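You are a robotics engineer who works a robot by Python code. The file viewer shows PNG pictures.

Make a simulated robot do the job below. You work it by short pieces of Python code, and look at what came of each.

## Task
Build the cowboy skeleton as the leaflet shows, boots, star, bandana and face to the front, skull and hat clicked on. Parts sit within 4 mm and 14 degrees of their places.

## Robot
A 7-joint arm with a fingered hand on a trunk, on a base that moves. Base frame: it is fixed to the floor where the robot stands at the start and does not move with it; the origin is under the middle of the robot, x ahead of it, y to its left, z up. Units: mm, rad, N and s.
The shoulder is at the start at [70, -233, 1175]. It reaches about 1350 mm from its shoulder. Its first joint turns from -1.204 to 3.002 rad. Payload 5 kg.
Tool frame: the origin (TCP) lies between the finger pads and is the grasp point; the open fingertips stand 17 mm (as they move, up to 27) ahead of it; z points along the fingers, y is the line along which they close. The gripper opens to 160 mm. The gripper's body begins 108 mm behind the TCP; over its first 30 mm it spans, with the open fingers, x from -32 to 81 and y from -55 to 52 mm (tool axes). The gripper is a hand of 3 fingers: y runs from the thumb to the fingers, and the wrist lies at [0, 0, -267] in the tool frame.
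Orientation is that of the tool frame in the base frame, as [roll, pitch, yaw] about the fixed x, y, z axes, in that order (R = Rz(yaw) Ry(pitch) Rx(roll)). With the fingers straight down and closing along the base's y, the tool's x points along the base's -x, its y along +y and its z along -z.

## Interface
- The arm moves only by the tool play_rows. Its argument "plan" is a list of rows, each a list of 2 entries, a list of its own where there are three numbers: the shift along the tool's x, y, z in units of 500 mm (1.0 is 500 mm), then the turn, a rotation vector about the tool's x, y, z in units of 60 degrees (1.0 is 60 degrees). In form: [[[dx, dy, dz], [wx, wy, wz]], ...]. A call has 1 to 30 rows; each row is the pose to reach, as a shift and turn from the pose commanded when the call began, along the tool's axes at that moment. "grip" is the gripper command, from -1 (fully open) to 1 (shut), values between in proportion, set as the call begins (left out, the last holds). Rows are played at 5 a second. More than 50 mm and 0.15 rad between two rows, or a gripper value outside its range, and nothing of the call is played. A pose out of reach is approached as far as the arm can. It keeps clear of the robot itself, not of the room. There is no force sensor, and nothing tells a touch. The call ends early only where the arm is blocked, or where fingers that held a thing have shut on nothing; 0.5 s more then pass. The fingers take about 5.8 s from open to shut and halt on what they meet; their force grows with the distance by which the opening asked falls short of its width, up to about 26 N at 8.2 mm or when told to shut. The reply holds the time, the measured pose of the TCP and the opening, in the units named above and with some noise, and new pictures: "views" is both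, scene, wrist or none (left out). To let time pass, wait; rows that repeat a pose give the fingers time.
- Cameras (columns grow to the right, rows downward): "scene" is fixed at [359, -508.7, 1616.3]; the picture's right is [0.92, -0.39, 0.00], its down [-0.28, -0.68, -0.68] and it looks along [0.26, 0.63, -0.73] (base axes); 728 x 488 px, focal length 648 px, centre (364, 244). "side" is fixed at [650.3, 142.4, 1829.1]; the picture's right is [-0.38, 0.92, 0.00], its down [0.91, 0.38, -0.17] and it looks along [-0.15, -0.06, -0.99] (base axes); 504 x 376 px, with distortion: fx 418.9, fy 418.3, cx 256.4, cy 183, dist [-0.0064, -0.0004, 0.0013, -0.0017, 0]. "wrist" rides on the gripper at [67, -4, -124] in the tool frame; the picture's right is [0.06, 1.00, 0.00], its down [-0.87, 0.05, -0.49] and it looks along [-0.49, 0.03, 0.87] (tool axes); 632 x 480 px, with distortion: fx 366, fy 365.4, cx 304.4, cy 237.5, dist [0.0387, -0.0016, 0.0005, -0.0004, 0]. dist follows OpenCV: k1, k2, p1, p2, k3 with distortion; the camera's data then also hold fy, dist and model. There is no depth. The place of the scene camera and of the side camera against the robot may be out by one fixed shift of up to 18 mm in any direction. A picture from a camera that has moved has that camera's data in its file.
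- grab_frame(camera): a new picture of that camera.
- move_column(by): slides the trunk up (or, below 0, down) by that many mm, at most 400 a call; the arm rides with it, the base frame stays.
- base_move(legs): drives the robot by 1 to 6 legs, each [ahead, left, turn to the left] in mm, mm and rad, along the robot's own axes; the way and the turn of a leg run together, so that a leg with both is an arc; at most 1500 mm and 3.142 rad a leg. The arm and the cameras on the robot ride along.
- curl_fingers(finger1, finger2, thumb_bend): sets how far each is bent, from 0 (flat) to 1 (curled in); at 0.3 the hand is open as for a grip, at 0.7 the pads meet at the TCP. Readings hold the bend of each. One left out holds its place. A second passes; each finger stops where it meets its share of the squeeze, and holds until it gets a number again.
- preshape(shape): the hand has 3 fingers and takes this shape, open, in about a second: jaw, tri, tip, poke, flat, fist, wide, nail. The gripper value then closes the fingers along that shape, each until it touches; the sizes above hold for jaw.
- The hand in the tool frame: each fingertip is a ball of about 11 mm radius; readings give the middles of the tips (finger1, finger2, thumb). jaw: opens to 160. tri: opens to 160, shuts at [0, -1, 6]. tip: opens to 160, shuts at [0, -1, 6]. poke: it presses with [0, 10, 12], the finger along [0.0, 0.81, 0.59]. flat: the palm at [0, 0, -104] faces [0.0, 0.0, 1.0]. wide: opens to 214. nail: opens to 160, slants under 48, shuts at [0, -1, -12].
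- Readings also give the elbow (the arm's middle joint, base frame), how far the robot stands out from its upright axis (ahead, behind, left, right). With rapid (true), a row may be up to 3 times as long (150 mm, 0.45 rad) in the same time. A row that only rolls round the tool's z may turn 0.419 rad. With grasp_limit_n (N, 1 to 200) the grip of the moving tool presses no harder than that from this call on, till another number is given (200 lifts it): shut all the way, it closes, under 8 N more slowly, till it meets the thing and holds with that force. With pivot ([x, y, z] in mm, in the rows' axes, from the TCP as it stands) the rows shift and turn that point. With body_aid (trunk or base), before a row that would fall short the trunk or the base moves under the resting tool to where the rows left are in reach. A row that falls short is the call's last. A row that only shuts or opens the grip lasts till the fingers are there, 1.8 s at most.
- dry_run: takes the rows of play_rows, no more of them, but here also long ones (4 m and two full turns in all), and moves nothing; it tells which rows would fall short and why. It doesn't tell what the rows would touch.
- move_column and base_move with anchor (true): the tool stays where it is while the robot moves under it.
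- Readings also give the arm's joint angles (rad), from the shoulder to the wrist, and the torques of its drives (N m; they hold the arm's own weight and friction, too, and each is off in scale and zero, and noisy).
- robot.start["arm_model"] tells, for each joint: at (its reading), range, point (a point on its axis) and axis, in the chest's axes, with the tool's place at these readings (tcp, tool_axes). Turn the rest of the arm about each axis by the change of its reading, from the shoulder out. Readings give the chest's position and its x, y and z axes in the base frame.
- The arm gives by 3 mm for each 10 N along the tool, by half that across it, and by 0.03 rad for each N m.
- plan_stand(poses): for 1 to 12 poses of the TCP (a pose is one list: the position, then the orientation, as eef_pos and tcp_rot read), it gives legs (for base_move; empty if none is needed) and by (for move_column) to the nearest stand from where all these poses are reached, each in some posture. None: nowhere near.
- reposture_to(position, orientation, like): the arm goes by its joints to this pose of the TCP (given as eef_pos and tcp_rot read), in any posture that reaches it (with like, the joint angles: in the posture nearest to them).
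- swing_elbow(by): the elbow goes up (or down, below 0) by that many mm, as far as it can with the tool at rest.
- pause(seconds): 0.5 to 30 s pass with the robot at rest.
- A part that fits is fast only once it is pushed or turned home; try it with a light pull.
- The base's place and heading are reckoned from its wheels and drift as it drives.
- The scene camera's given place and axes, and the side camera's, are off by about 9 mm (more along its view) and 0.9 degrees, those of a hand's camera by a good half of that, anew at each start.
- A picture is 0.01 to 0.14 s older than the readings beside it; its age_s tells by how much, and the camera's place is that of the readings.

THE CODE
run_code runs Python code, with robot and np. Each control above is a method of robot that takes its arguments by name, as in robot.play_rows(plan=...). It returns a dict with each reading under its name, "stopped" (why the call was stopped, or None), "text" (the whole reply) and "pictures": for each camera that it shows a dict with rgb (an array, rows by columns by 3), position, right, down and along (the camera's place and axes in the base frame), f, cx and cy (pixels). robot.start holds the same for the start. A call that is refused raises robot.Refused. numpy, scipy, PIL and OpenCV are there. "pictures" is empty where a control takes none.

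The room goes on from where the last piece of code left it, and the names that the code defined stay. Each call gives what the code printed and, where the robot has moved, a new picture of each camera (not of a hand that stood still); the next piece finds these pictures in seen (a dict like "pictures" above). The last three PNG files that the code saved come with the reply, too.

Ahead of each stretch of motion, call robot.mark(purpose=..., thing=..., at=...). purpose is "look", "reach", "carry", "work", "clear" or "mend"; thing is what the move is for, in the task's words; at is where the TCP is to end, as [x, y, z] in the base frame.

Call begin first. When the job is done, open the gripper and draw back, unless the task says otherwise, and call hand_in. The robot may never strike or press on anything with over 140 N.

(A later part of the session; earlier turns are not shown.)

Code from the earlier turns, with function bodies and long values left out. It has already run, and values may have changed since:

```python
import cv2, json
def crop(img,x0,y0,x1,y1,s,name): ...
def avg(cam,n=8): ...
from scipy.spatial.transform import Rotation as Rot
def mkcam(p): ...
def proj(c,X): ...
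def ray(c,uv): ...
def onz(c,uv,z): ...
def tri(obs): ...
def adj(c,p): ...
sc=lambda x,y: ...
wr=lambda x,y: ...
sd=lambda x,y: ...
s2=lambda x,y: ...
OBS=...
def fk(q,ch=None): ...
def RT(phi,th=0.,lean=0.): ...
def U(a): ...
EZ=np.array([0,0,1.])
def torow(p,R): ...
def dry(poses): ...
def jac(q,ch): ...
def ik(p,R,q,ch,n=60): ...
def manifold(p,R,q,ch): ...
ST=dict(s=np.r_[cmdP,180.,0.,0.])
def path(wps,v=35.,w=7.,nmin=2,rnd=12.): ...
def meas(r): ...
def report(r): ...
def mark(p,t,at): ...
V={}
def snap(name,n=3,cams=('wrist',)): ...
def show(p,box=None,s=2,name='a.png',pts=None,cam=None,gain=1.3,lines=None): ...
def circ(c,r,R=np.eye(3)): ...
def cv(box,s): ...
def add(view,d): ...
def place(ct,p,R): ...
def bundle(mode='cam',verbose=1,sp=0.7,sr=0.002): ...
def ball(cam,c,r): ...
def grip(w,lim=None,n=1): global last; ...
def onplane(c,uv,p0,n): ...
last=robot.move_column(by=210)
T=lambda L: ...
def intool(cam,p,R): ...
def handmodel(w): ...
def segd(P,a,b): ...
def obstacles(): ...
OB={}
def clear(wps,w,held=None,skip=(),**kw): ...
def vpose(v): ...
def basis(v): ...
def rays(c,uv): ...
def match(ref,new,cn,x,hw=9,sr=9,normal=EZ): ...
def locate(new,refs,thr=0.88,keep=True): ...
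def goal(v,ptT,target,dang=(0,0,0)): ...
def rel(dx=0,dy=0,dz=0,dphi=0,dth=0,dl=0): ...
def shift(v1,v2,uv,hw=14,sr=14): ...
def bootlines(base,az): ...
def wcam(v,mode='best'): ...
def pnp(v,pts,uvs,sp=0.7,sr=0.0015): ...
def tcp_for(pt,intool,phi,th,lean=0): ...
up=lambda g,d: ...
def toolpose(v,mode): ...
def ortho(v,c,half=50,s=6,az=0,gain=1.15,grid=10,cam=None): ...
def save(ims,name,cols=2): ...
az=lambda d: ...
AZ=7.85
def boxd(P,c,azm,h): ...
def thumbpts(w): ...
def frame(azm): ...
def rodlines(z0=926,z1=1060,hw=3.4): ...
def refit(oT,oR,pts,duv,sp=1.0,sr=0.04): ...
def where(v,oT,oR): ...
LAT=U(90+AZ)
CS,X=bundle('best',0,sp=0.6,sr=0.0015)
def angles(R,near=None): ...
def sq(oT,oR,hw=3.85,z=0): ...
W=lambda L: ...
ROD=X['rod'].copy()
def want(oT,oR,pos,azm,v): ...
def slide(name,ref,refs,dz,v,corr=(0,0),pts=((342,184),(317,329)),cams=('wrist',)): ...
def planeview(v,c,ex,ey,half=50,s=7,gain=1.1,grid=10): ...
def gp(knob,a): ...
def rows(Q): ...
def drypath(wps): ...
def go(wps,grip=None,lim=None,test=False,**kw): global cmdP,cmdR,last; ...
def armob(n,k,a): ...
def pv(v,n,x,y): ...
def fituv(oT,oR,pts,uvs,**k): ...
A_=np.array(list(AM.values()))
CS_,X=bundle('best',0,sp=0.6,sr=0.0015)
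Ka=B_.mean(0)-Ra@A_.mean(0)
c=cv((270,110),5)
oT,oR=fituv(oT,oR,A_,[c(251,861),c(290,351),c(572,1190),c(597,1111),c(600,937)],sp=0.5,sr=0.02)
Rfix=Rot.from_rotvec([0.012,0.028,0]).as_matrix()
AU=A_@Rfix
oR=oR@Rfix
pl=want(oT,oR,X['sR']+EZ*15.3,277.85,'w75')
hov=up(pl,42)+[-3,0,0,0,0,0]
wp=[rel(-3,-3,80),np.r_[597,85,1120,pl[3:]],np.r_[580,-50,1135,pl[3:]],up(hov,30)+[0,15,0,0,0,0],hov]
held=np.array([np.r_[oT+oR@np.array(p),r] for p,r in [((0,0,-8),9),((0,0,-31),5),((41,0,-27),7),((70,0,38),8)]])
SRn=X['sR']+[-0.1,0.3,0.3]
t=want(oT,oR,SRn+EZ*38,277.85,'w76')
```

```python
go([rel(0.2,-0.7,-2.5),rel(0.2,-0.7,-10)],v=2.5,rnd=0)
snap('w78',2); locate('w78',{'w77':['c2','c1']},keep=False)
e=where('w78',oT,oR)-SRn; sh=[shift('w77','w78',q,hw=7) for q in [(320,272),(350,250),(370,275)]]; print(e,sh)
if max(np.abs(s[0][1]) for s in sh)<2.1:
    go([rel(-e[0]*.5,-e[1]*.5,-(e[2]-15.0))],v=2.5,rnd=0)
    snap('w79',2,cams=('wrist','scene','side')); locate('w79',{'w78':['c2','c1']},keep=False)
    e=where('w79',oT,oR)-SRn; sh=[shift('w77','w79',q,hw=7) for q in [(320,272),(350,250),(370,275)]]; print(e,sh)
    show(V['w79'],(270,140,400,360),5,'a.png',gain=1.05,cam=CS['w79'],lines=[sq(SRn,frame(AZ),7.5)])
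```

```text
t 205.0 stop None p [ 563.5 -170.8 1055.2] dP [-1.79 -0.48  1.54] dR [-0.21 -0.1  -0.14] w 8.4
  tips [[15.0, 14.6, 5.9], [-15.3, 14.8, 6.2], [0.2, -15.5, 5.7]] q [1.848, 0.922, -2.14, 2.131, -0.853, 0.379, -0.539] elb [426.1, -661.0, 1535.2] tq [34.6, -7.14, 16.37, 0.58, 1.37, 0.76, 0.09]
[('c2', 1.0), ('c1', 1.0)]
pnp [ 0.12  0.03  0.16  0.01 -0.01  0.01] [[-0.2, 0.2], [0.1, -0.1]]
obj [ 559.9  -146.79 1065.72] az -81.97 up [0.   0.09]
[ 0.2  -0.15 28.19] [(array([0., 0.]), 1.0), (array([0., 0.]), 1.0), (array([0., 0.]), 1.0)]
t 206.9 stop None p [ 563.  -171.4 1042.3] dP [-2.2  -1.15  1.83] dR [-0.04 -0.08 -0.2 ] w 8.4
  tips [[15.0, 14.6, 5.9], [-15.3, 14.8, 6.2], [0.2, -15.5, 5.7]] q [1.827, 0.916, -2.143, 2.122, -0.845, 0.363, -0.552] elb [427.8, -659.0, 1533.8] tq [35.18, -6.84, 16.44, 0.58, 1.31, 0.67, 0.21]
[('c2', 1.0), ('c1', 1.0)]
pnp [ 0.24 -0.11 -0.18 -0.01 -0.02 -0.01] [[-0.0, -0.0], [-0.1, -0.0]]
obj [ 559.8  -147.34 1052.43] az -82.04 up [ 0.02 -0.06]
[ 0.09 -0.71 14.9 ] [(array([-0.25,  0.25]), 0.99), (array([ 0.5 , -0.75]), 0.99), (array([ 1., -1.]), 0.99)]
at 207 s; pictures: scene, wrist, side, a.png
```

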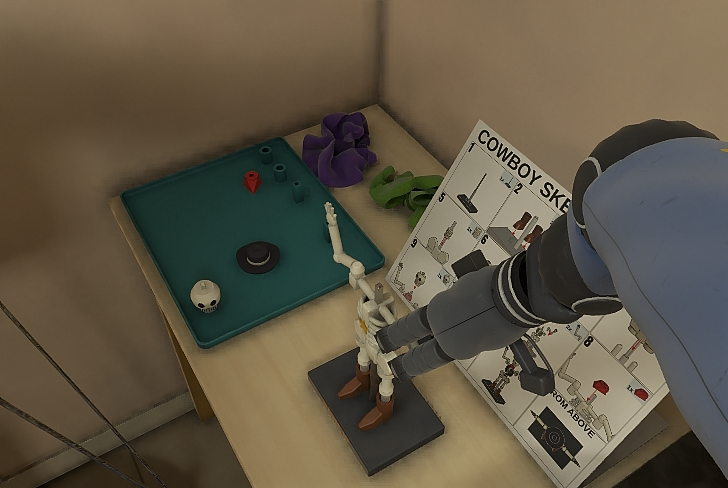

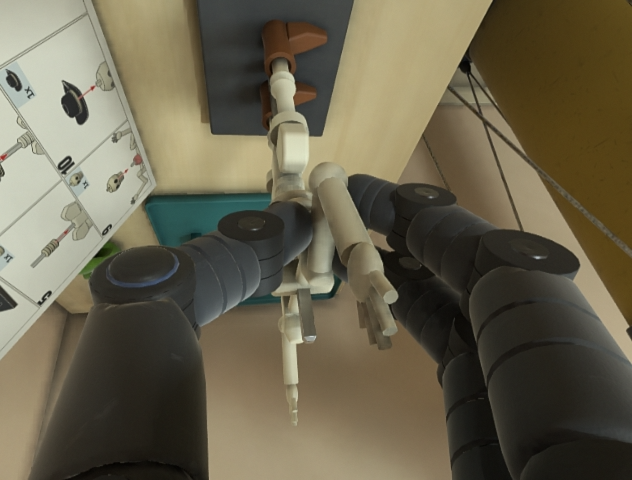

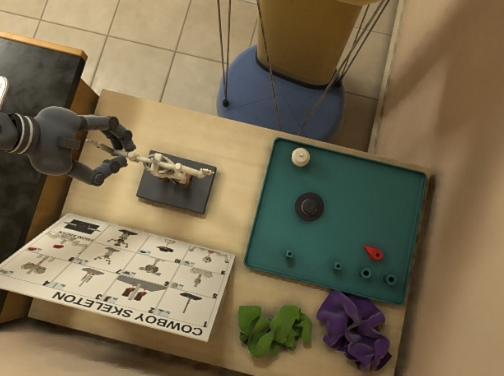

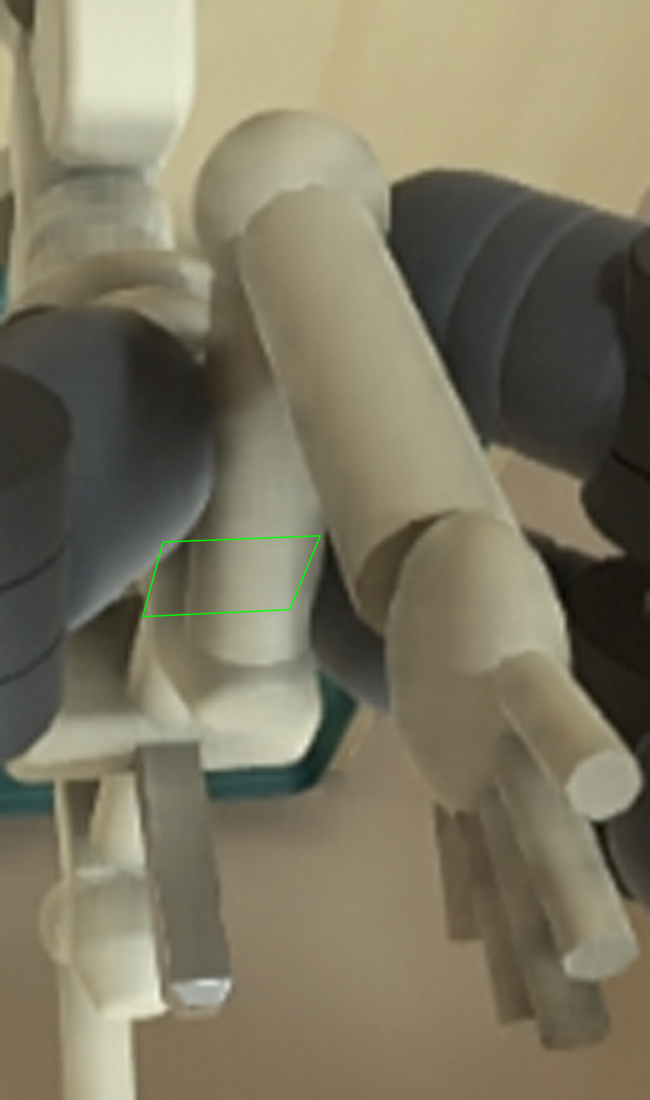

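```python
armob('aR',X['sR']+EZ*7.5-LAT*0.5,277.85)
t1=rel(1,4,78); mark('clear','arm',t1); grip(44,n=2)
snap('w80',2); print([shift('w79','w80',q,hw=7) for q in [(320,272),(350,250),(370,275)]])
clear([t1],43,v=24,rnd=0)
go([t1],v=24,rnd=0)
snap('w81',3,cams=('wrist','scene','side')); locate('w81',{'w76':['c2','c1']})
show(V['w81'],(250,30,400,330),4,'a.png',gain=1.05,cam=CS['w81'],lines=[sq(X['sR'],frame(AZ),7.5)],pts=list(X['sR']+EZ*15.3+A_@frame(277.85).T)+list(X['sL']+EZ*15.3+A_@frame(97.85).T))
ims=[]
for v in ['w73','w72','w49','w50','w24','w23','w16','w15','w40','w41','w10','w64']:
    cam=CS[v]; c0=X['band']+[-2,-8,-7]; d=c0-cam['C']; d/=np.linalg.norm(d); ex=np.cross(d,EZ); ex/=np.linalg.norm(ex); ey=np.cross(ex,d)
    o=planeview(v,c0,ex,ey,half=30,s=6,grid=0,gain=1.3); cv2.putText(o,'%s az%d el%d'%(v,(az(-d)-256.3+180)%360-180,np.degrees(np.arcsin(-d[2]))),(5,20),0,.6,(255,255,0),1); ims.append(o)
save(ims,'b.png',4)
```

```text
t 208.5 stop None p [ 562.9 -171.2 1042. ] dP [-2.3  -0.95  1.53] dR [-0.08 -0.18 -0.08] w 43.5
  tips [[14.7, 31.5, 6.7], [-15.7, 32.1, 6.0], [0.1, -34.0, 5.0]] q [1.827, 0.916, -2.143, 2.122, -0.845, 0.363, -0.552] elb [427.8, -659.0, 1533.8] tq [35.26, -6.83, 16.27, 0.43, 1.35, 0.54, 0.09]
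  bend [0.59, 0.59, 0.59]
[(array([0.5, 1. ]), 0.99), (array([ 1.25, -5.  ]), 0.97), (array([ 1.75, -6.5 ]), 0.97)]
{'ribs': (np.float64(37.8), 0.0, [0.0, -34.0, 5.0]), 'collar': (np.float64(20.6), 0.0, [-15.0, 32.0, 6.0]), 'shR': (np.float64(18.4), 0.0, [0.0, -34.0, 5.0]), 'aRk': (np.float64(13.3), 0.0, [-15.0, 32.0, 6.0]), 'aRu': (np.float64(14.1), 0.0, [-15.0, 32.0, 6.0]), 'aRf': (np.float64(15.8), 0.0, [15.0, 32.0, 6.0]), 'aRh': (np.float64(20.7), 0.0, [15.0, 49.0, -77.0]), 'aRh2': (np.float64(20.4), 0.0, [15.0, 49.0, -77.0])}
t 210.2 stop None p [ 565.  -166.4 1121.5] dP [-1.2  -0.15  3.03] dR [-0.07 -0.28 -0.14] w 43.6
  tips [[14.7, 31.5, 6.7], [-15.7, 32.1, 6.0], [0.1, -34.0, 5.0]] q [1.944, 0.934, -2.103, 2.164, -0.902, 0.459, -0.478] elb [413.3, -662.8, 1565.9] tq [33.68, -10.29, 16.58, -1.26, 1.33, 0.67, 0.2]
[('c2', 0.99), ('c1', 0.61)]
pnp [-0.16 -0.32 -0.23 -0.04  0.01  0.  ] [[0.1, -0.1]]
Traceback (most recent call last):
  File "code100", line 11, in <module>
    o=planeview(v,c0,ex,ey,half=30,s=6,grid=0,gain=1.3); cv2.putText(o,'%s az%d el%d'%(v,(az(-d)-256.3+180)%360-180,np.degrees(np.arcsin(-d[2]))),(5,20),0,.6,(255,255,0),1); ims.append(o)
  File "code70", line 13, in planeview
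    for k in np.arange(-(half//grid)*grid,half+1,grid):
                         ~~~~^^~~~~
ZeroDivisionError: integer division or modulo by zero
at 210 s; pictures: scene, wrist, side, a.png
```

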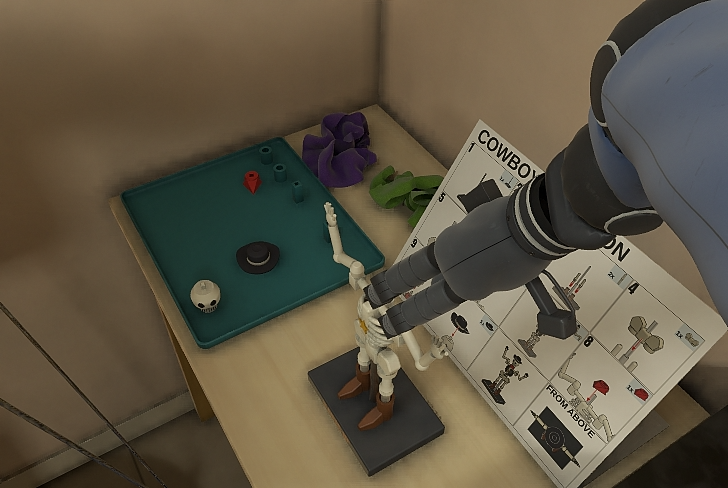

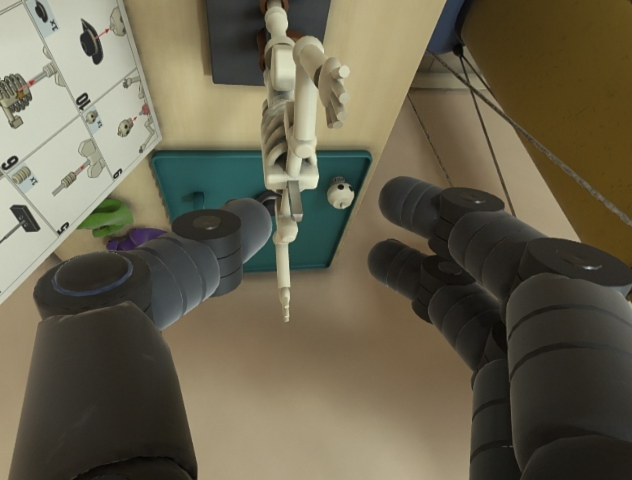

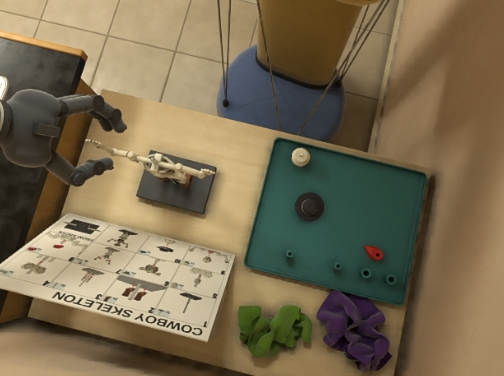

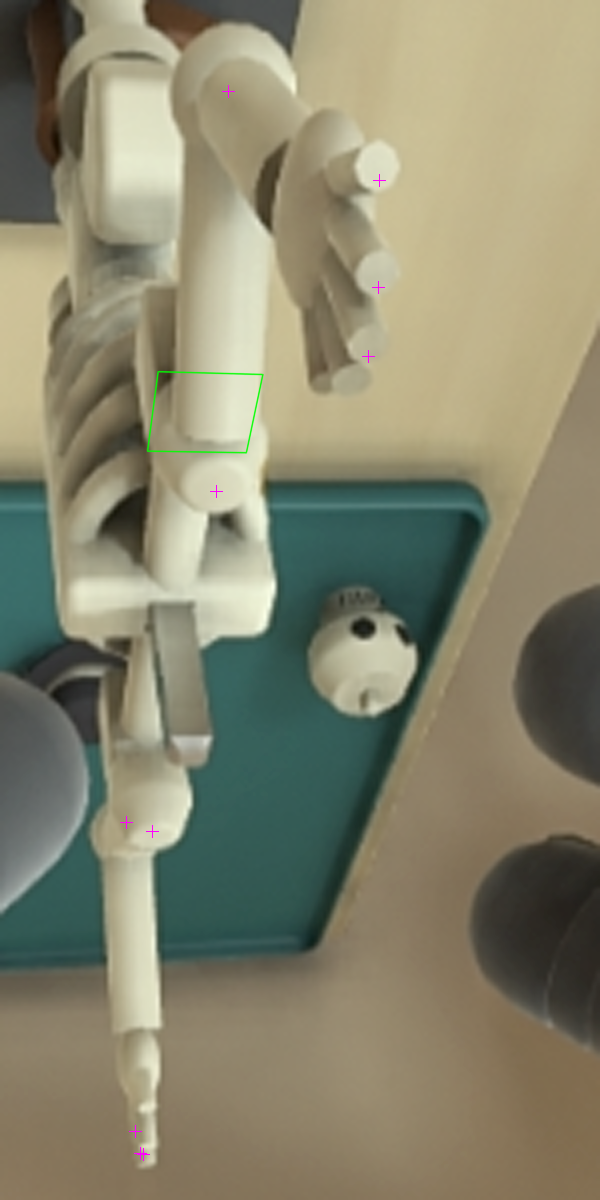

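```python
def gallery(views,c0,a0,half,s,name,cols=4,gain=1.3):
    ims=[]
    for v in views:
        cam=CS[v]; d=c0-cam['C']; d/=np.linalg.norm(d); ex=np.cross(d,EZ); ex/=np.linalg.norm(ex); ey=np.cross(ex,d)
        o=planeview(v,c0,ex,ey,half=half,s=s,grid=half,gain=gain); cv2.putText(o,'%s az%d el%d'%(v,(az(-d)-a0+180)%360-180,np.degrees(np.arcsin(-d[2]))),(5,20),0,.6,(255,255,0),1); ims.append(o)
    save(ims,name,cols)
gallery(['w73','w72','w49','w50','w24','w23','w16','w15','w40','w41','w10','w64'],X['band']+[-2,-8,-7],256.3,30,6,'b.png')
```

```text
at 210 s; pictures: b.png
```

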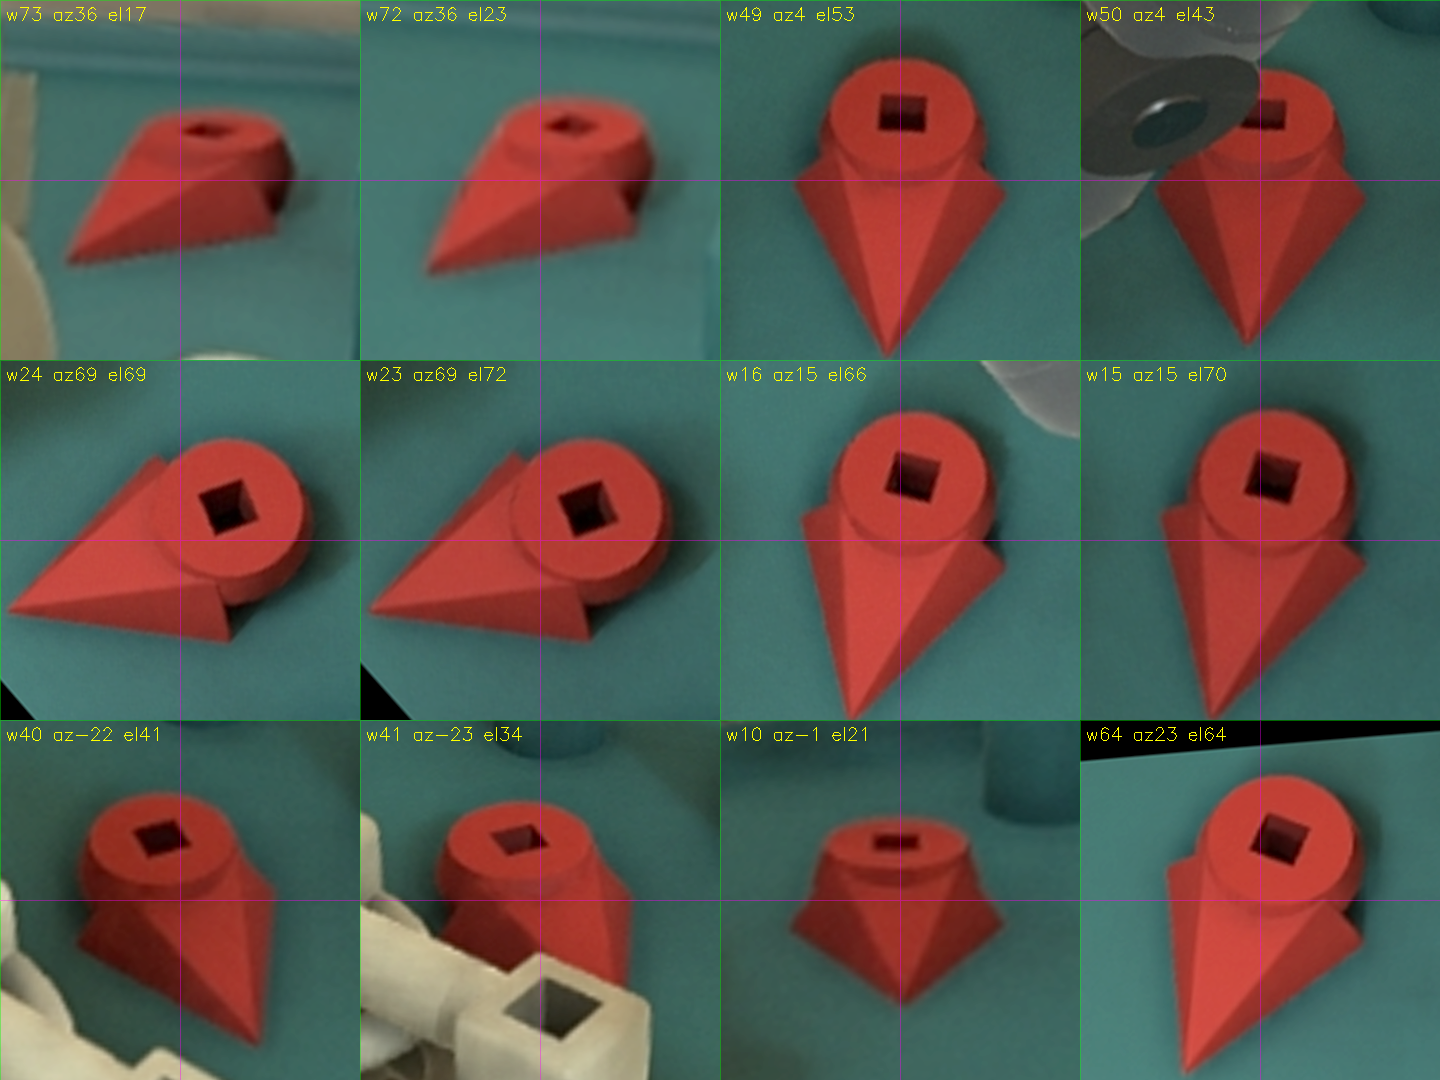

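```python
print([ (v,V[v]['r']['fingertips'],V[v]['r']['grip_width']) for v in ['w17','w25','w42','w3']])
c=cv((180,100),3)
obs=[(CS['w61'],(288.3,71.5)),(CS['w62'],(299.5,33.5)),(CS['w72'],c(293,567))]
HL=tri(obs); print(HL,[(proj(a,HL)[0]-b).round(1) for a,b in obs])
c0=X['band']+[-2,-8,-7]
def gal(v,x,y,c0=c0,half=30,s=6):
    cam=CS[v]; d=c0-cam['C']; d/=np.linalg.norm(d); ex=np.cross(d,EZ); ex/=np.linalg.norm(ex); ey=np.cross(ex,d); n=2*half*s
    return cam,proj(cam,c0+ex*((x%n)/s-half)-ey*((y%n)/s-half))[0]
FB=frame(256.3)
for n,o in {'botL':[('w24',231,641),('w49',1005,193),('w73',276,234),('w10',1004,922),('w64',1363,941)],'botR':[('w49',793,182),('w40',78,942),('w10',790,927),('w16',802,519)],'topL':[('w24',215,580),('w49',962,147),('w64',1312,903),('w10',957,868)]}.items():
    p=tri([gal(*a) for a in o]); print(n,(p-X['band'])@FB)
print('tip',(X['bandtip']-X['band'])@FB,'holder',(HL-X['band'])@FB)
save([ortho('w61',HL,half=20,s=10,grid=5),ortho('w61',X['band'],half=20,s=10,az=256.3,grid=5)],'a.png')
# finger profile from fixed cameras
ims=[]
for v,cn in [('w70','S'),('w68','S'),('w48','S'),('w22','S')]:
    if v+'_'+cn not in V: continue
    pp,RR=vpose(v); CS[v+'_'+cn]=CS[cn]; d=pp-CS[cn]['C']; print(v,(d/np.linalg.norm(d))@RR,V[v]['r']['fingertips'])
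    ims.append(planeview(v+'_'+cn,pp+RR@[0,-20,-10],RR[:,1],-RR[:,2],half=50,s=6,gain=1.6))
save(ims,'b.png')
```

```text
[('w17', [[15.0, 6.6, 4.2], [-14.8, 13.1, 6.4], [-0.5, -12.7, 5.1]], 1.4), ('w25', [[14.8, 7.3, 4.6], [-15.4, 11.0, 6.6], [-0.4, -15.1, 3.5]], 3.7), ('w42', [[15.1, 12.2, 5.0], [-15.0, 14.9, 6.0], [0.4, -16.3, 4.5]], 10.1), ('w3', [[14.9, 15.8, 6.7], [-15.4, 17.1, 6.9], [0.6, -16.2, 4.8]], 11.2)]
[580.29 400.58 829.63] [array([ 0.1, -0.4]), array([0. , 0.5]), array([ 0.1, -0. ])]
botL [  5.66  17.71 -12.9 ]
botR [  6.67 -18.15 -11.93]
topL [ 6.27  9.61 -1.84]
tip [ 39.37   0.07 -11.95] holder [ 0.05 53.32 11.77]
w70 [-0.87 -0.43  0.23] [[14.8, 31.9, 5.9], [-14.7, 32.6, 5.7], [0.2, -34.5, 4.7]]
w68 [-0.87 -0.43  0.23] [[14.3, 14.0, 5.1], [-14.8, 14.0, 5.7], [-0.6, -15.8, 4.1]]
w22 [0.44 0.45 0.78] [[15.3, 24.2, 6.2], [-15.5, 23.1, 5.7], [0.0, -24.7, 4.7]]
at 210 s; pictures: a.png, b.png
```

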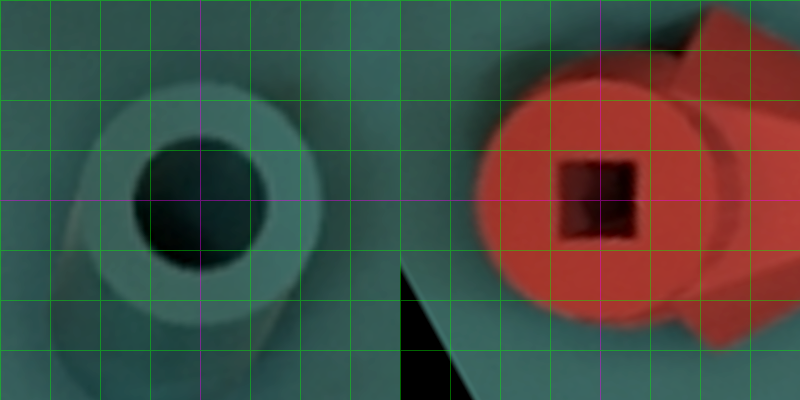

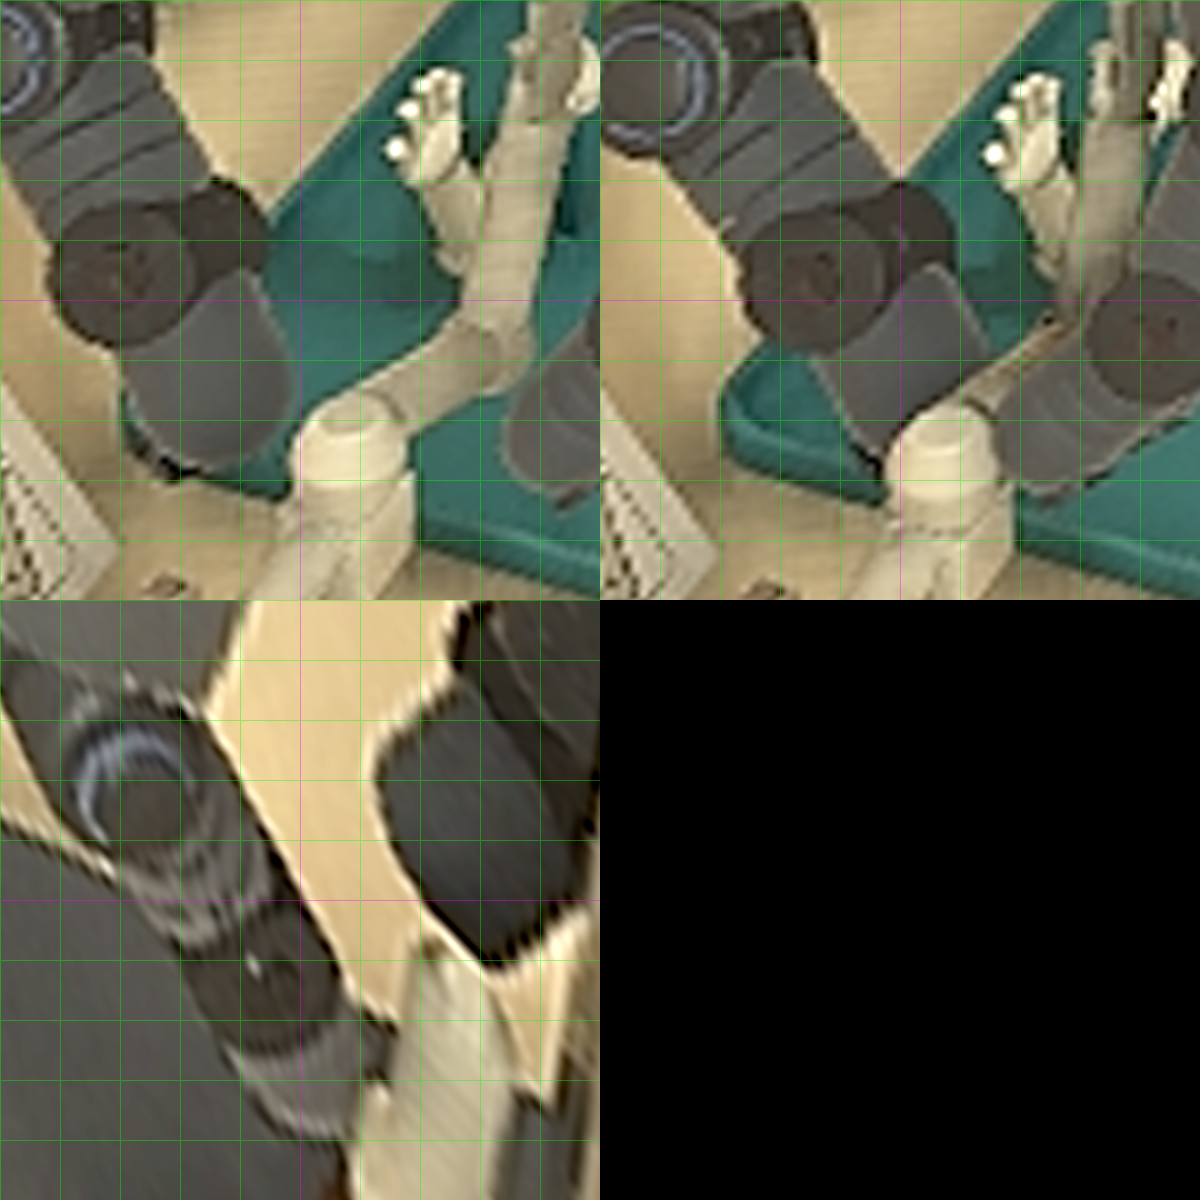

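```python
OB['hold']=(HL-EZ*2,HL-EZ*25,12.5); OB['holdb']=(np.r_[571,459,828],np.r_[571,459,805],12.5)
BT=np.array([0,3.5,6.5])
g=tcp_for(X['band'],BT,346.3,0,-3); hov=up(g,40)
pl=tcp_for(np.r_[ROD[:2],1051.3],BT,277.85,0,-3)
wp=[np.r_[572,-90,1140,285,24,-9],np.r_[570,70,1130,305,14,-7],np.r_[535,370,960,344,0,-3],hov]
clear(wp+[g],43,v=40,rnd=25)
if drypath(wp+[g,up(g,60),np.r_[560,100,1130,300,0,-3],up(pl,70),pl]):
    mark('reach','bandana',g); go(wp,v=40,rnd=25)
    snap('w82',3,cams=('wrist','scene','side')); locate('w82',{'w64':['band','bandtip']})
    pp,RR=vpose('w82')
    show(V['w82'],(200,100,440,300),4,'a.png',cam=CS['w82'],lines=[sq(X['band'],FB),circ(X['band'],12)],pts=[X['bandtip'],HL],gain=1.1)
    show(V['w82_S'],(290,180,480,480),4,'b.png',gain=1.3)
```

```text
{'aLf': (np.float64(35.0), 0.29, [15.0, 32.0, 6.0]), 'aLh': (np.float64(17.5), 0.29, [15.0, 32.0, 6.0]), 'aLh2': (np.float64(23.8), 0.31, [15.0, 32.0, 6.0]), 'aRh': (np.float64(30.7), 0.0, [15.0, 32.0, 6.0]), 'hold': (np.float64(24.6), 0.99, [15.0, 32.0, 6.0]), 'holdb': (np.float64(5.5), 0.99, [0.0, -41.0, -16.0]), 'wall': (np.float64(37.9), 0.99, [0.0, -61.0, -52.0])}
30 would fall short: row 14, 15, 16 (row 14: the arm would meet the robot's body; short by 42.0 mm and 0.017 rad; another posture of the arm reaches the last pose; with body_aid the robot looks for a place from which the rows are in reach)
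at 210 s; pictures: scene, wrist, side
```

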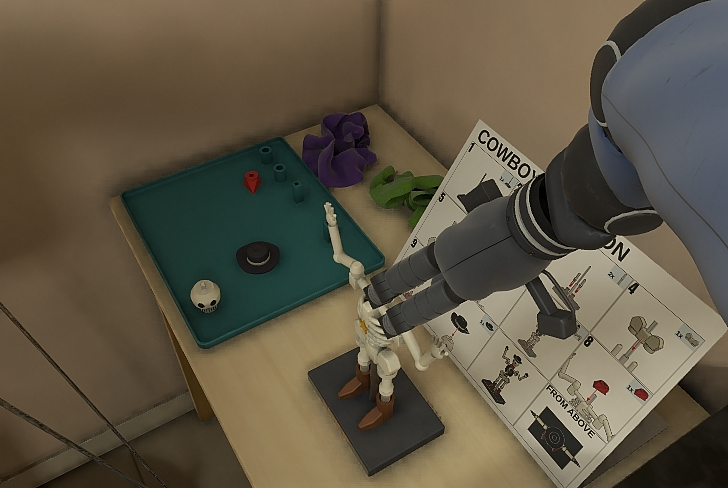

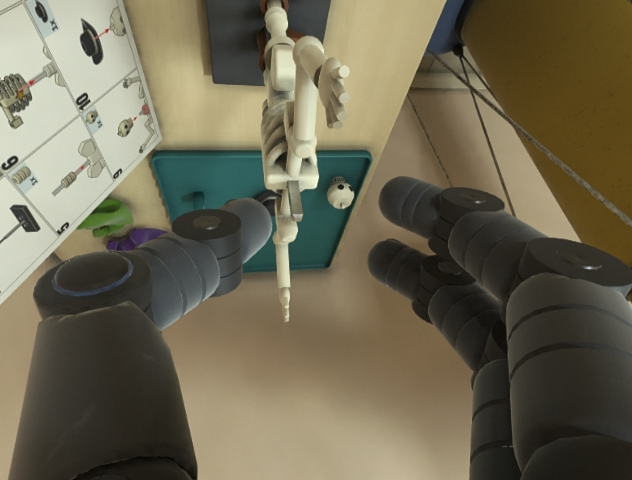

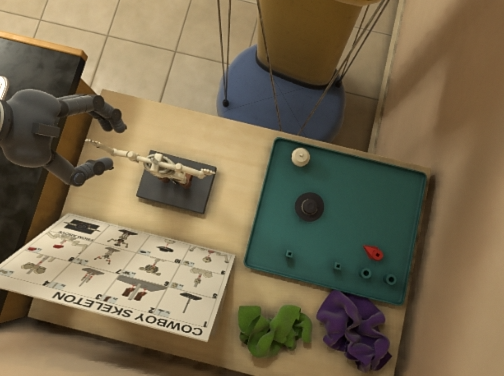

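```python
for dz,th,ln in [(0,0,0),(0,0,3),(0,6,0),(40,0,-3),(70,0,-3),(100,0,-3),(130,0,-3),(70,0,0),(100,0,0)]:
    g=tcp_for(X['band'],BT,346.3,th,ln); hov=up(g,40)
    wp=[np.r_[572,-90,1140,285,24,-9],np.r_[570,70,1130,305,14,-7],np.r_[535,370,960,344,th,ln],hov,g]
    print(dz,th,ln,end=' '); drypath([up(w_,dz) for w_ in wp])
g=tcp_for(X['band'],BT,346.3,0,-3)
print(robot.plan_stand(poses=[list(g[:3])+list(Rot.from_matrix(RT(*g[3:])).as_euler('xyz'))])['text'])
print([(v,V[v]['r']['joint angles'],V[v]['r']['chest position']) for v in ['w16','w24','w31','w50','w62']])
```

```text
0 0 0 19 would fall short: row 17 (row 17: the arm would meet the robot's body; short by 11.0 mm and 0.0 rad; the last pose is in reach with the trunk moved by -100.0 mm; with body_aid the robot looks for a place from which the rows are in reach)
0 0 3 19 every row is in reach
0 6 0 19 every row is in reach
40 0 -3 20 would fall short: row 17, 18, 19, 20 (row 17: the arm would meet the robot's body; short by 7.0 mm and 0.0 rad; no clear posture reaches the last pose from here; it does with the base 71.0 mm ahead and 71.0 to the left; it does with the tool turned by [0.262, -0.07, 0.0] rad about the base axes; with body_aid the robot looks for a place from which the rows are in reach)
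70 0 -3 20 would fall short: row 17, 18, 19, 20 (row 17: the arm would meet the robot's body; short by 11.0 mm and 0.0 rad; no clear posture reaches the last pose from here; it does with the base 71.0 mm ahead and 71.0 to the left; it does with the tool turned by [0.262, -0.07, 0.0] rad about the base axes; with body_aid the robot looks for a place from which the rows are in reach)
100 0 -3 21 would fall short: row 18, 19, 20, 21 (row 18: the arm would meet the robot's body; short by 9.0 mm and 0.0 rad; no clear posture reaches the last pose from here; it does with the base 71.0 mm ahead and 71.0 to the left; it does with the tool turned by [0.262, -0.07, 0.0] rad about the base axes; with body_aid the robot looks for a place from which the rows are in reach)
130 0 -3 21 would fall short: row 19, 20, 21 (row 19: the arm would meet the robot's body; short by 38.0 mm and 0.017 rad; no clear posture reaches the last pose from here; it does with the base 71.0 mm ahead and 71.0 to the left; it does with the tool turned by [0.262, -0.07, 0.0] rad about the base axes; with body_aid the robot looks for a place from which the rows are in reach)
70 0 0 20 every row is in reach
100 0 0 21 every row is in reach
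legs: [[0.0, 0.0, 0.262]]
by: 0.0
[('w16', [1.534, -0.302, -1.958, 1.47, -1.117, -0.098, 0.871], [6.4, 1.5, 1444.9]), ('w24', [1.534, -0.386, -1.979, 1.316, -1.056, 0.049, 0.077], [7.7, 1.0, 1447.9]), ('w31', [1.351, -0.159, -2.005, 1.785, -0.852, -0.225, -0.428], [5.1, -2.0, 1448.6]), ('w50', [1.41, -0.15, -2.016, 1.702, -0.822, -0.206, -0.066], [6.9, -0.9, 1455.8]), ('w62', [1.723, -0.188, -2.498, 1.822, -0.127, -0.421, -3.011], [6.2, 0.0, 1455.9])]
at 210 s; pictures: scene, wrist, side
```

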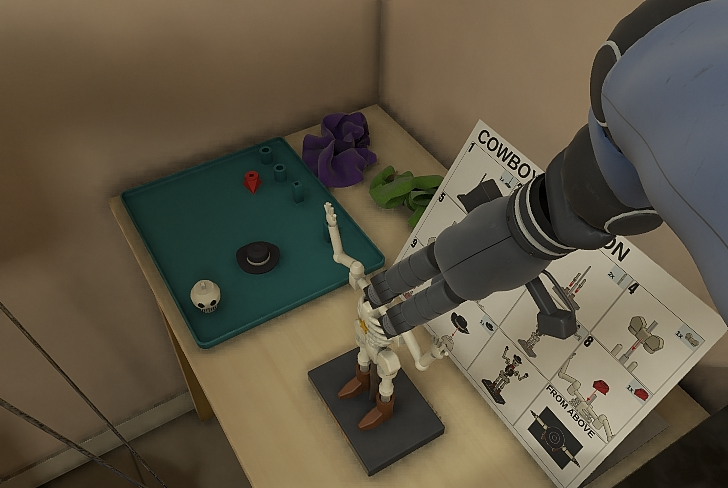

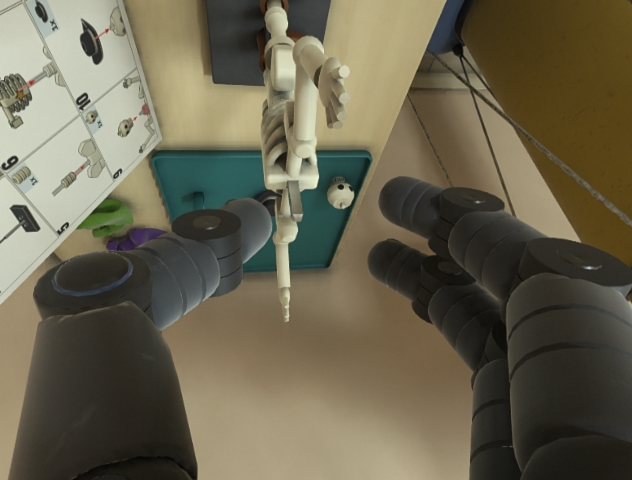

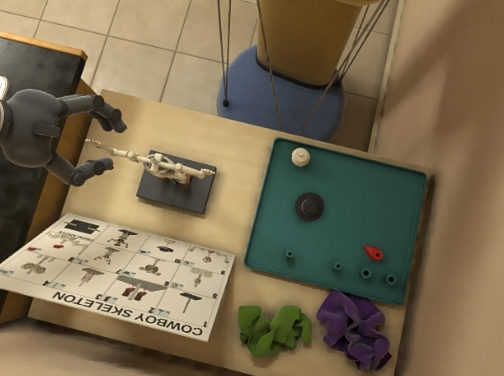

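```python
for th,ln in [(4,0),(4,1),(4,2),(5,0),(5,1),(6,0),(6,-1),(3,2)]:
    g=tcp_for(X['band']+[-3,3,-2],BT,351.3,th,ln); hov=up(g,40)
    wp=[np.r_[572,-90,1140,285,24,-9],np.r_[574,70,1135,305,14,-6],np.r_[537,370,960,349,th,ln],hov,g]
    print(th,ln,end=' '); drypath(wp)
```

```text
4 0 19 would fall short: row 18 (row 18: the arm would meet the robot's body; short by 24.0 mm and 0.0 rad; the last pose is in reach with the trunk moved by -100.0 mm; with body_aid the robot looks for a place from which the rows are in reach)
4 1 19 every row is in reach
4 2 19 every row is in reach
5 0 19 would fall short: row 19 (row 19: the arm would meet the robot's body; short by 9.0 mm and 0.0 rad; the last pose is in reach with the trunk moved by -100.0 mm; with body_aid the robot looks for a place from which the rows are in reach)
5 1 19 every row is in reach
6 0 19 would fall short: row 19 (row 19: the arm would meet the robot's body; short by 9.0 mm and 0.0 rad; the last pose is in reach with the trunk moved by -100.0 mm; with body_aid the robot looks for a place from which the rows are in reach)
6 -1 19 would fall short: row 17, 18, 19 (row 17: the arm would meet the robot's body; short by 7.0 mm and 0.0 rad; the last pose is in reach with the trunk moved by -100.0 mm; with body_aid the robot looks for a place from which the rows are in reach)
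3 2 19 every row is in reach
at 210 s; pictures: scene, wrist, side
```

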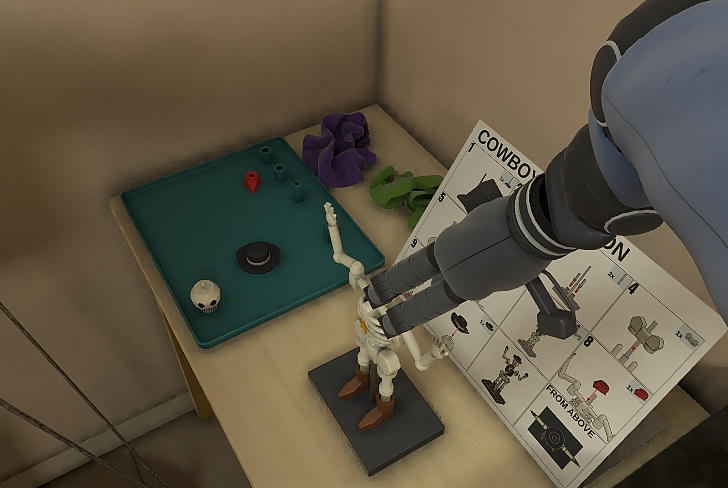

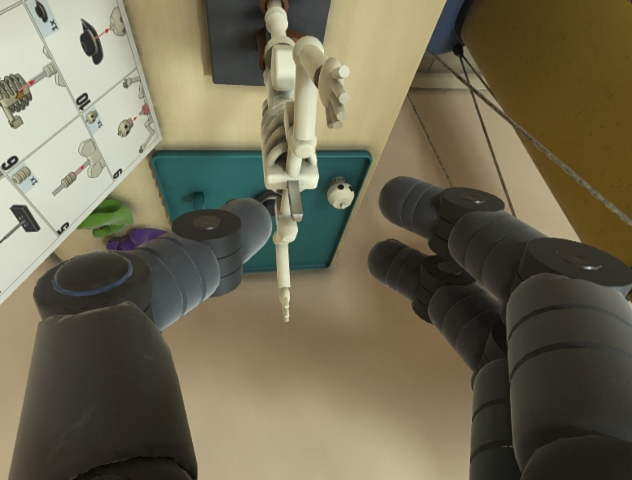

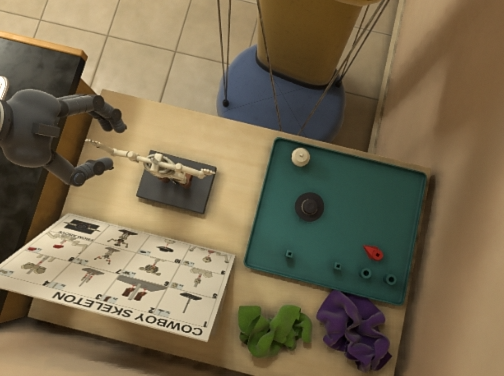

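```python
BT=np.array([0,3.5,6.2])
g=tcp_for(X['band'],BT,351.3,4,1); hov=up(g,40)
pl=tcp_for(np.r_[ROD[:2],1051.3],BT,282.85,4,1)
wp=[np.r_[574,-90,1142,285,24,-9],np.r_[576,70,1138,305,15,-5],np.r_[537,365,960,349,4,1],hov]
clear(wp+[g],38,v=40,rnd=25)
if drypath(wp+[g,up(g,60)+[2,-6,0,0,0,0],np.r_[560,100,1130,300,4,1],up(pl,70),pl]):
    mark('reach','bandana',g); go(wp,grip=36,v=40,rnd=25)
    snap('w82',3,cams=('wrist','scene','side')); locate('w82',{'w24':['band','bandtip']})
    pp,RR=vpose('w82')
    show(V['w82'],(200,60,440,280),4,'a.png',cam=CS['w82'],lines=[sq(X['band'],FB),circ(X['band'],12)],pts=[X['bandtip'],HL],gain=1.1)
    show(V['w82_S'],(290,180,480,480),4,'b.png',gain=1.3)
```

```text
{'aLh': (np.float64(25.5), 0.29, [15.0, 30.0, 6.0]), 'aLh2': (np.float64(31.9), 0.3, [15.0, 30.0, 6.0]), 'aRf': (np.float64(38.7), 0.0, [15.0, 30.0, 6.0]), 'aRh': (np.float64(29.2), 0.0, [15.0, 30.0, 6.0]), 'hold': (np.float64(20.6), 0.99, [15.0, 30.0, 6.0]), 'holdb': (np.float64(9.3), 0.99, [0.0, -39.0, -16.0])}
30 every row is in reach
t 216.6 stop None p [528.9 416.8 863.6] dP [-0.25 -0.04  1.1 ] dR [-0.08 -0.21 -0.35] w 37.0
  tips [[14.5, 27.5, 5.9], [-15.2, 28.6, 5.9], [-0.1, -29.6, 3.7]] q [1.443, -0.382, -1.96, 1.323, -1.176, 0.021, -1.26] elb [572.9, 8.8, 1377.1] tq [40.5, -5.41, 17.85, 0.93, 0.48, 0.15, 0.11]
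[('band', 0.97), ('bandtip', 0.13)]
pnp [ 0.01  0.16 -0.01  0.   -0.   -0.  ] [[-0.0, -0.0]]
at 217 s; pictures: scene, wrist, side, a.png, b.png
```

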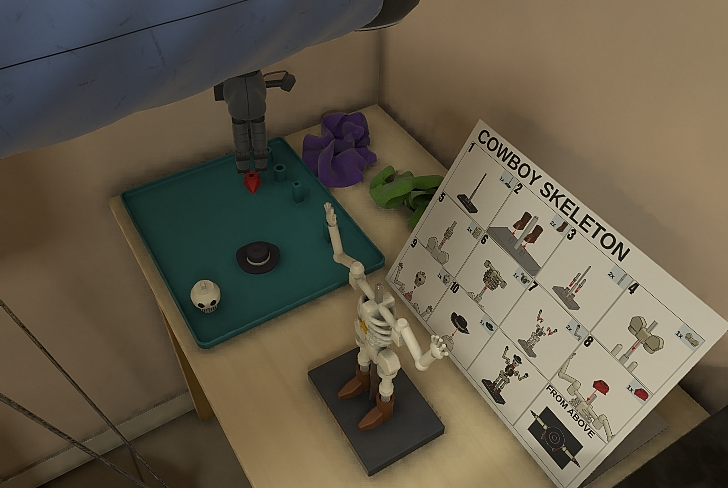

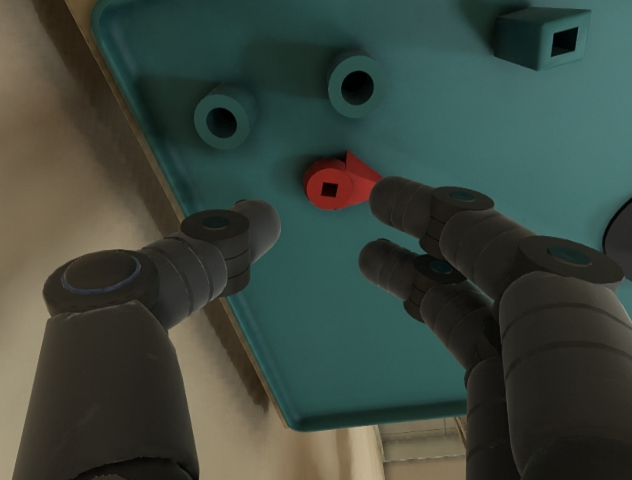

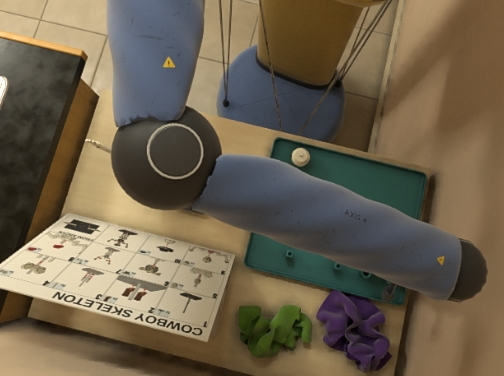

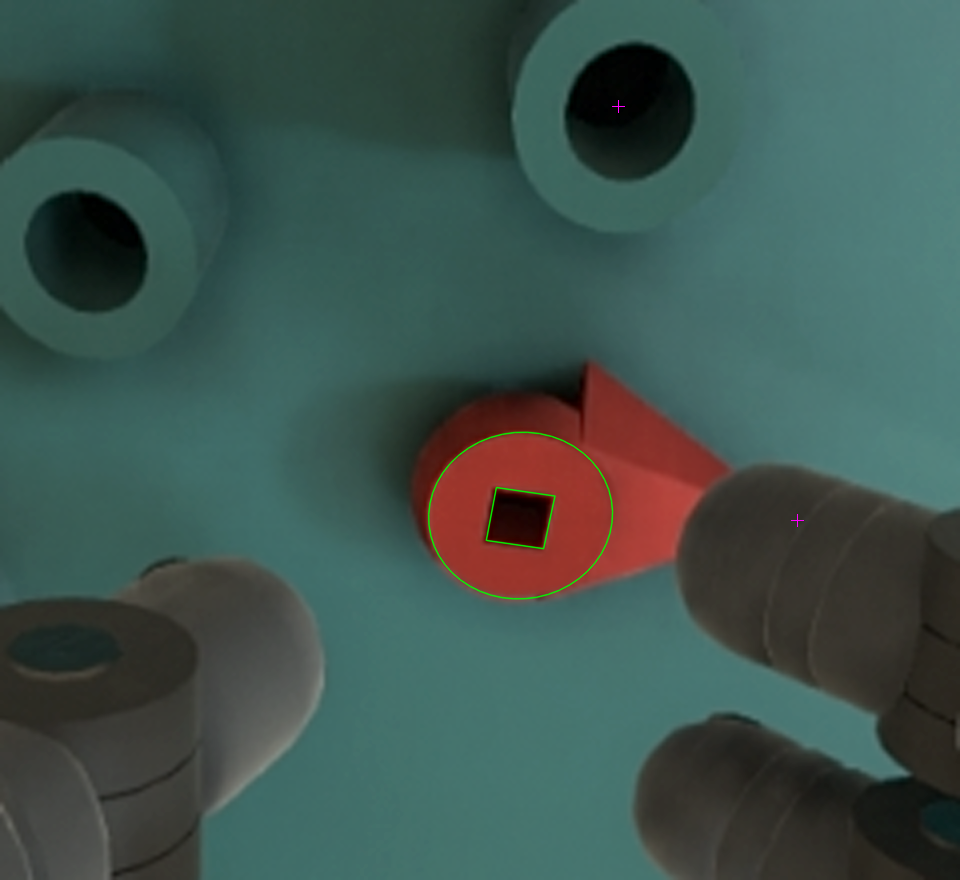

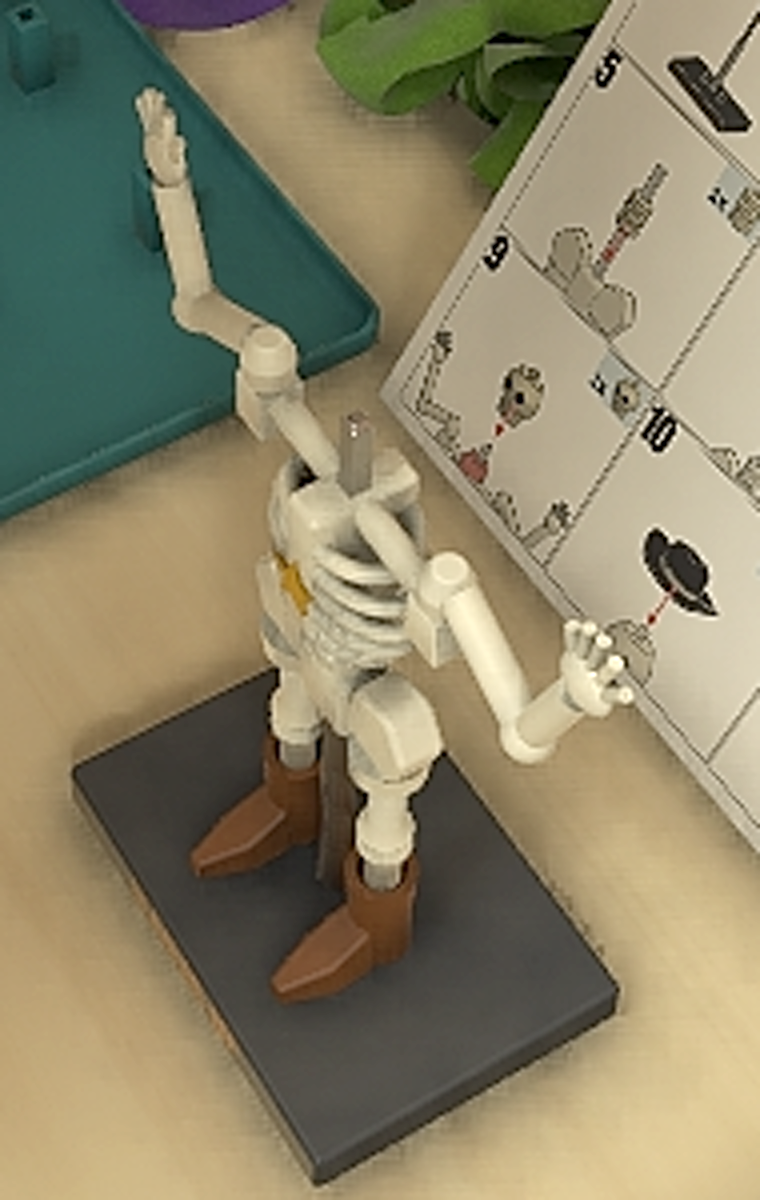

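```python
c=cv((200,60),4); add('w82',{'hA':c(630,112),'hB':c(86,251),'hold1':(565,41)})
c=cv((180,100),3); add('w72',{'hA':c(293,567),'hB':c(280,630)}); add('w61',{'hA':(288.3,71.8)}); add('w62',{'hA':(299.3,34)})
CS_,X=bundle('best',0,sp=0.6,sr=0.0015); CS.update(CS_)
for n in ['hA','hB','hold1','band']: print(n,X[n],[(k,(proj(CS[k],X[n])[0]-uv).round(1).tolist()) for k,uv in OBS[n].items()][-5:])
g=goal('w82',BT,X['band']); print(g,g-ST['s'])
if drypath([g]):
    go([g],v=12,rnd=0)
    snap('w83',3,cams=('wrist','scene')); locate('w83',{'w82':['band','hA','hB','hold1']})
    pp,RR=vpose('w83'); print((X['band']-pp)@RR,[(t-X['band']).round(1) for t in W(last['fingertips'])])
    show(V['w83'],(220,120,440,320),4,'a.png',cam=CS['w83'],lines=[sq(X['band'],FB),circ(X['band'],12)],pts=[X['bandtip'],X['hA']]+W(last['fingertips']),gain=1.3)
    show(V['w83_S'],(215,140,295,210),10,'b.png',gain=1.6)
```

```text
best cost 93.36399262103401
hA [579.99 399.65 830.72] [('w82', [-0.2, -0.2]), ('w72', [0.5, 0.4]), ('w61', [-0.1, -0.0]), ('w62', [0.0, 0.3])]
hB [570.89 458.95 830.93] [('w82', [-0.0, -0.1]), ('w72', [0.3, 0.0])]
hold1 [590.85 330.24 844.71] [('w72', [-0.2, -0.1]), ('w64', [-0.2, 0.2]), ('w73', [-0.3, 0.3]), ('w82', [-0.1, 0.1])]
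band [528.51 413.26 817.9 ] [('w61', [-0.0, 0.4]), ('w64', [0.2, -0.1]), ('w72', [-0.5, -0.1]), ('w73', [-0.1, 0.3]), ('w82', [0.3, 0.2])]
[529.15 415.98 822.87 351.3    4.     1.  ] [  0.    -0.86 -39.63   0.     0.     0.  ]
3 every row is in reach
t 218.3 stop None p [529.7 415.9 825.1] dP [ 0.55 -0.08  2.23] dR [-0.19 -0.19  0.  ] w 37.4
  tips [[14.5, 27.5, 5.9], [-15.2, 28.6, 5.9], [-0.1, -29.6, 3.7]] q [1.36, -0.38, -1.957, 1.262, -1.19, -0.038, -1.328] elb [563.8, 9.3, 1335.5] tq [40.0, -8.16, 15.18, -0.08, 0.28, -0.1, 0.09]
[('band', 0.99), ('hA', 0.93), ('hB', 0.93), ('hold1', 0.0)]
pnp [-0.43 -0.2   0.71 -0.02 -0.01 -0.23] [[-0.2, -0.0], [0.5, 3.0], [-0.3, -2.0]]
[0.36 2.38 7.62] [array([ 10.1, -27. ,   0.4]), array([-19.3, -23.5,   2.4]), array([ 4.8, 31.6,  4.4])]
at 218 s; pictures: scene, wrist, side, a.png, b.png
```

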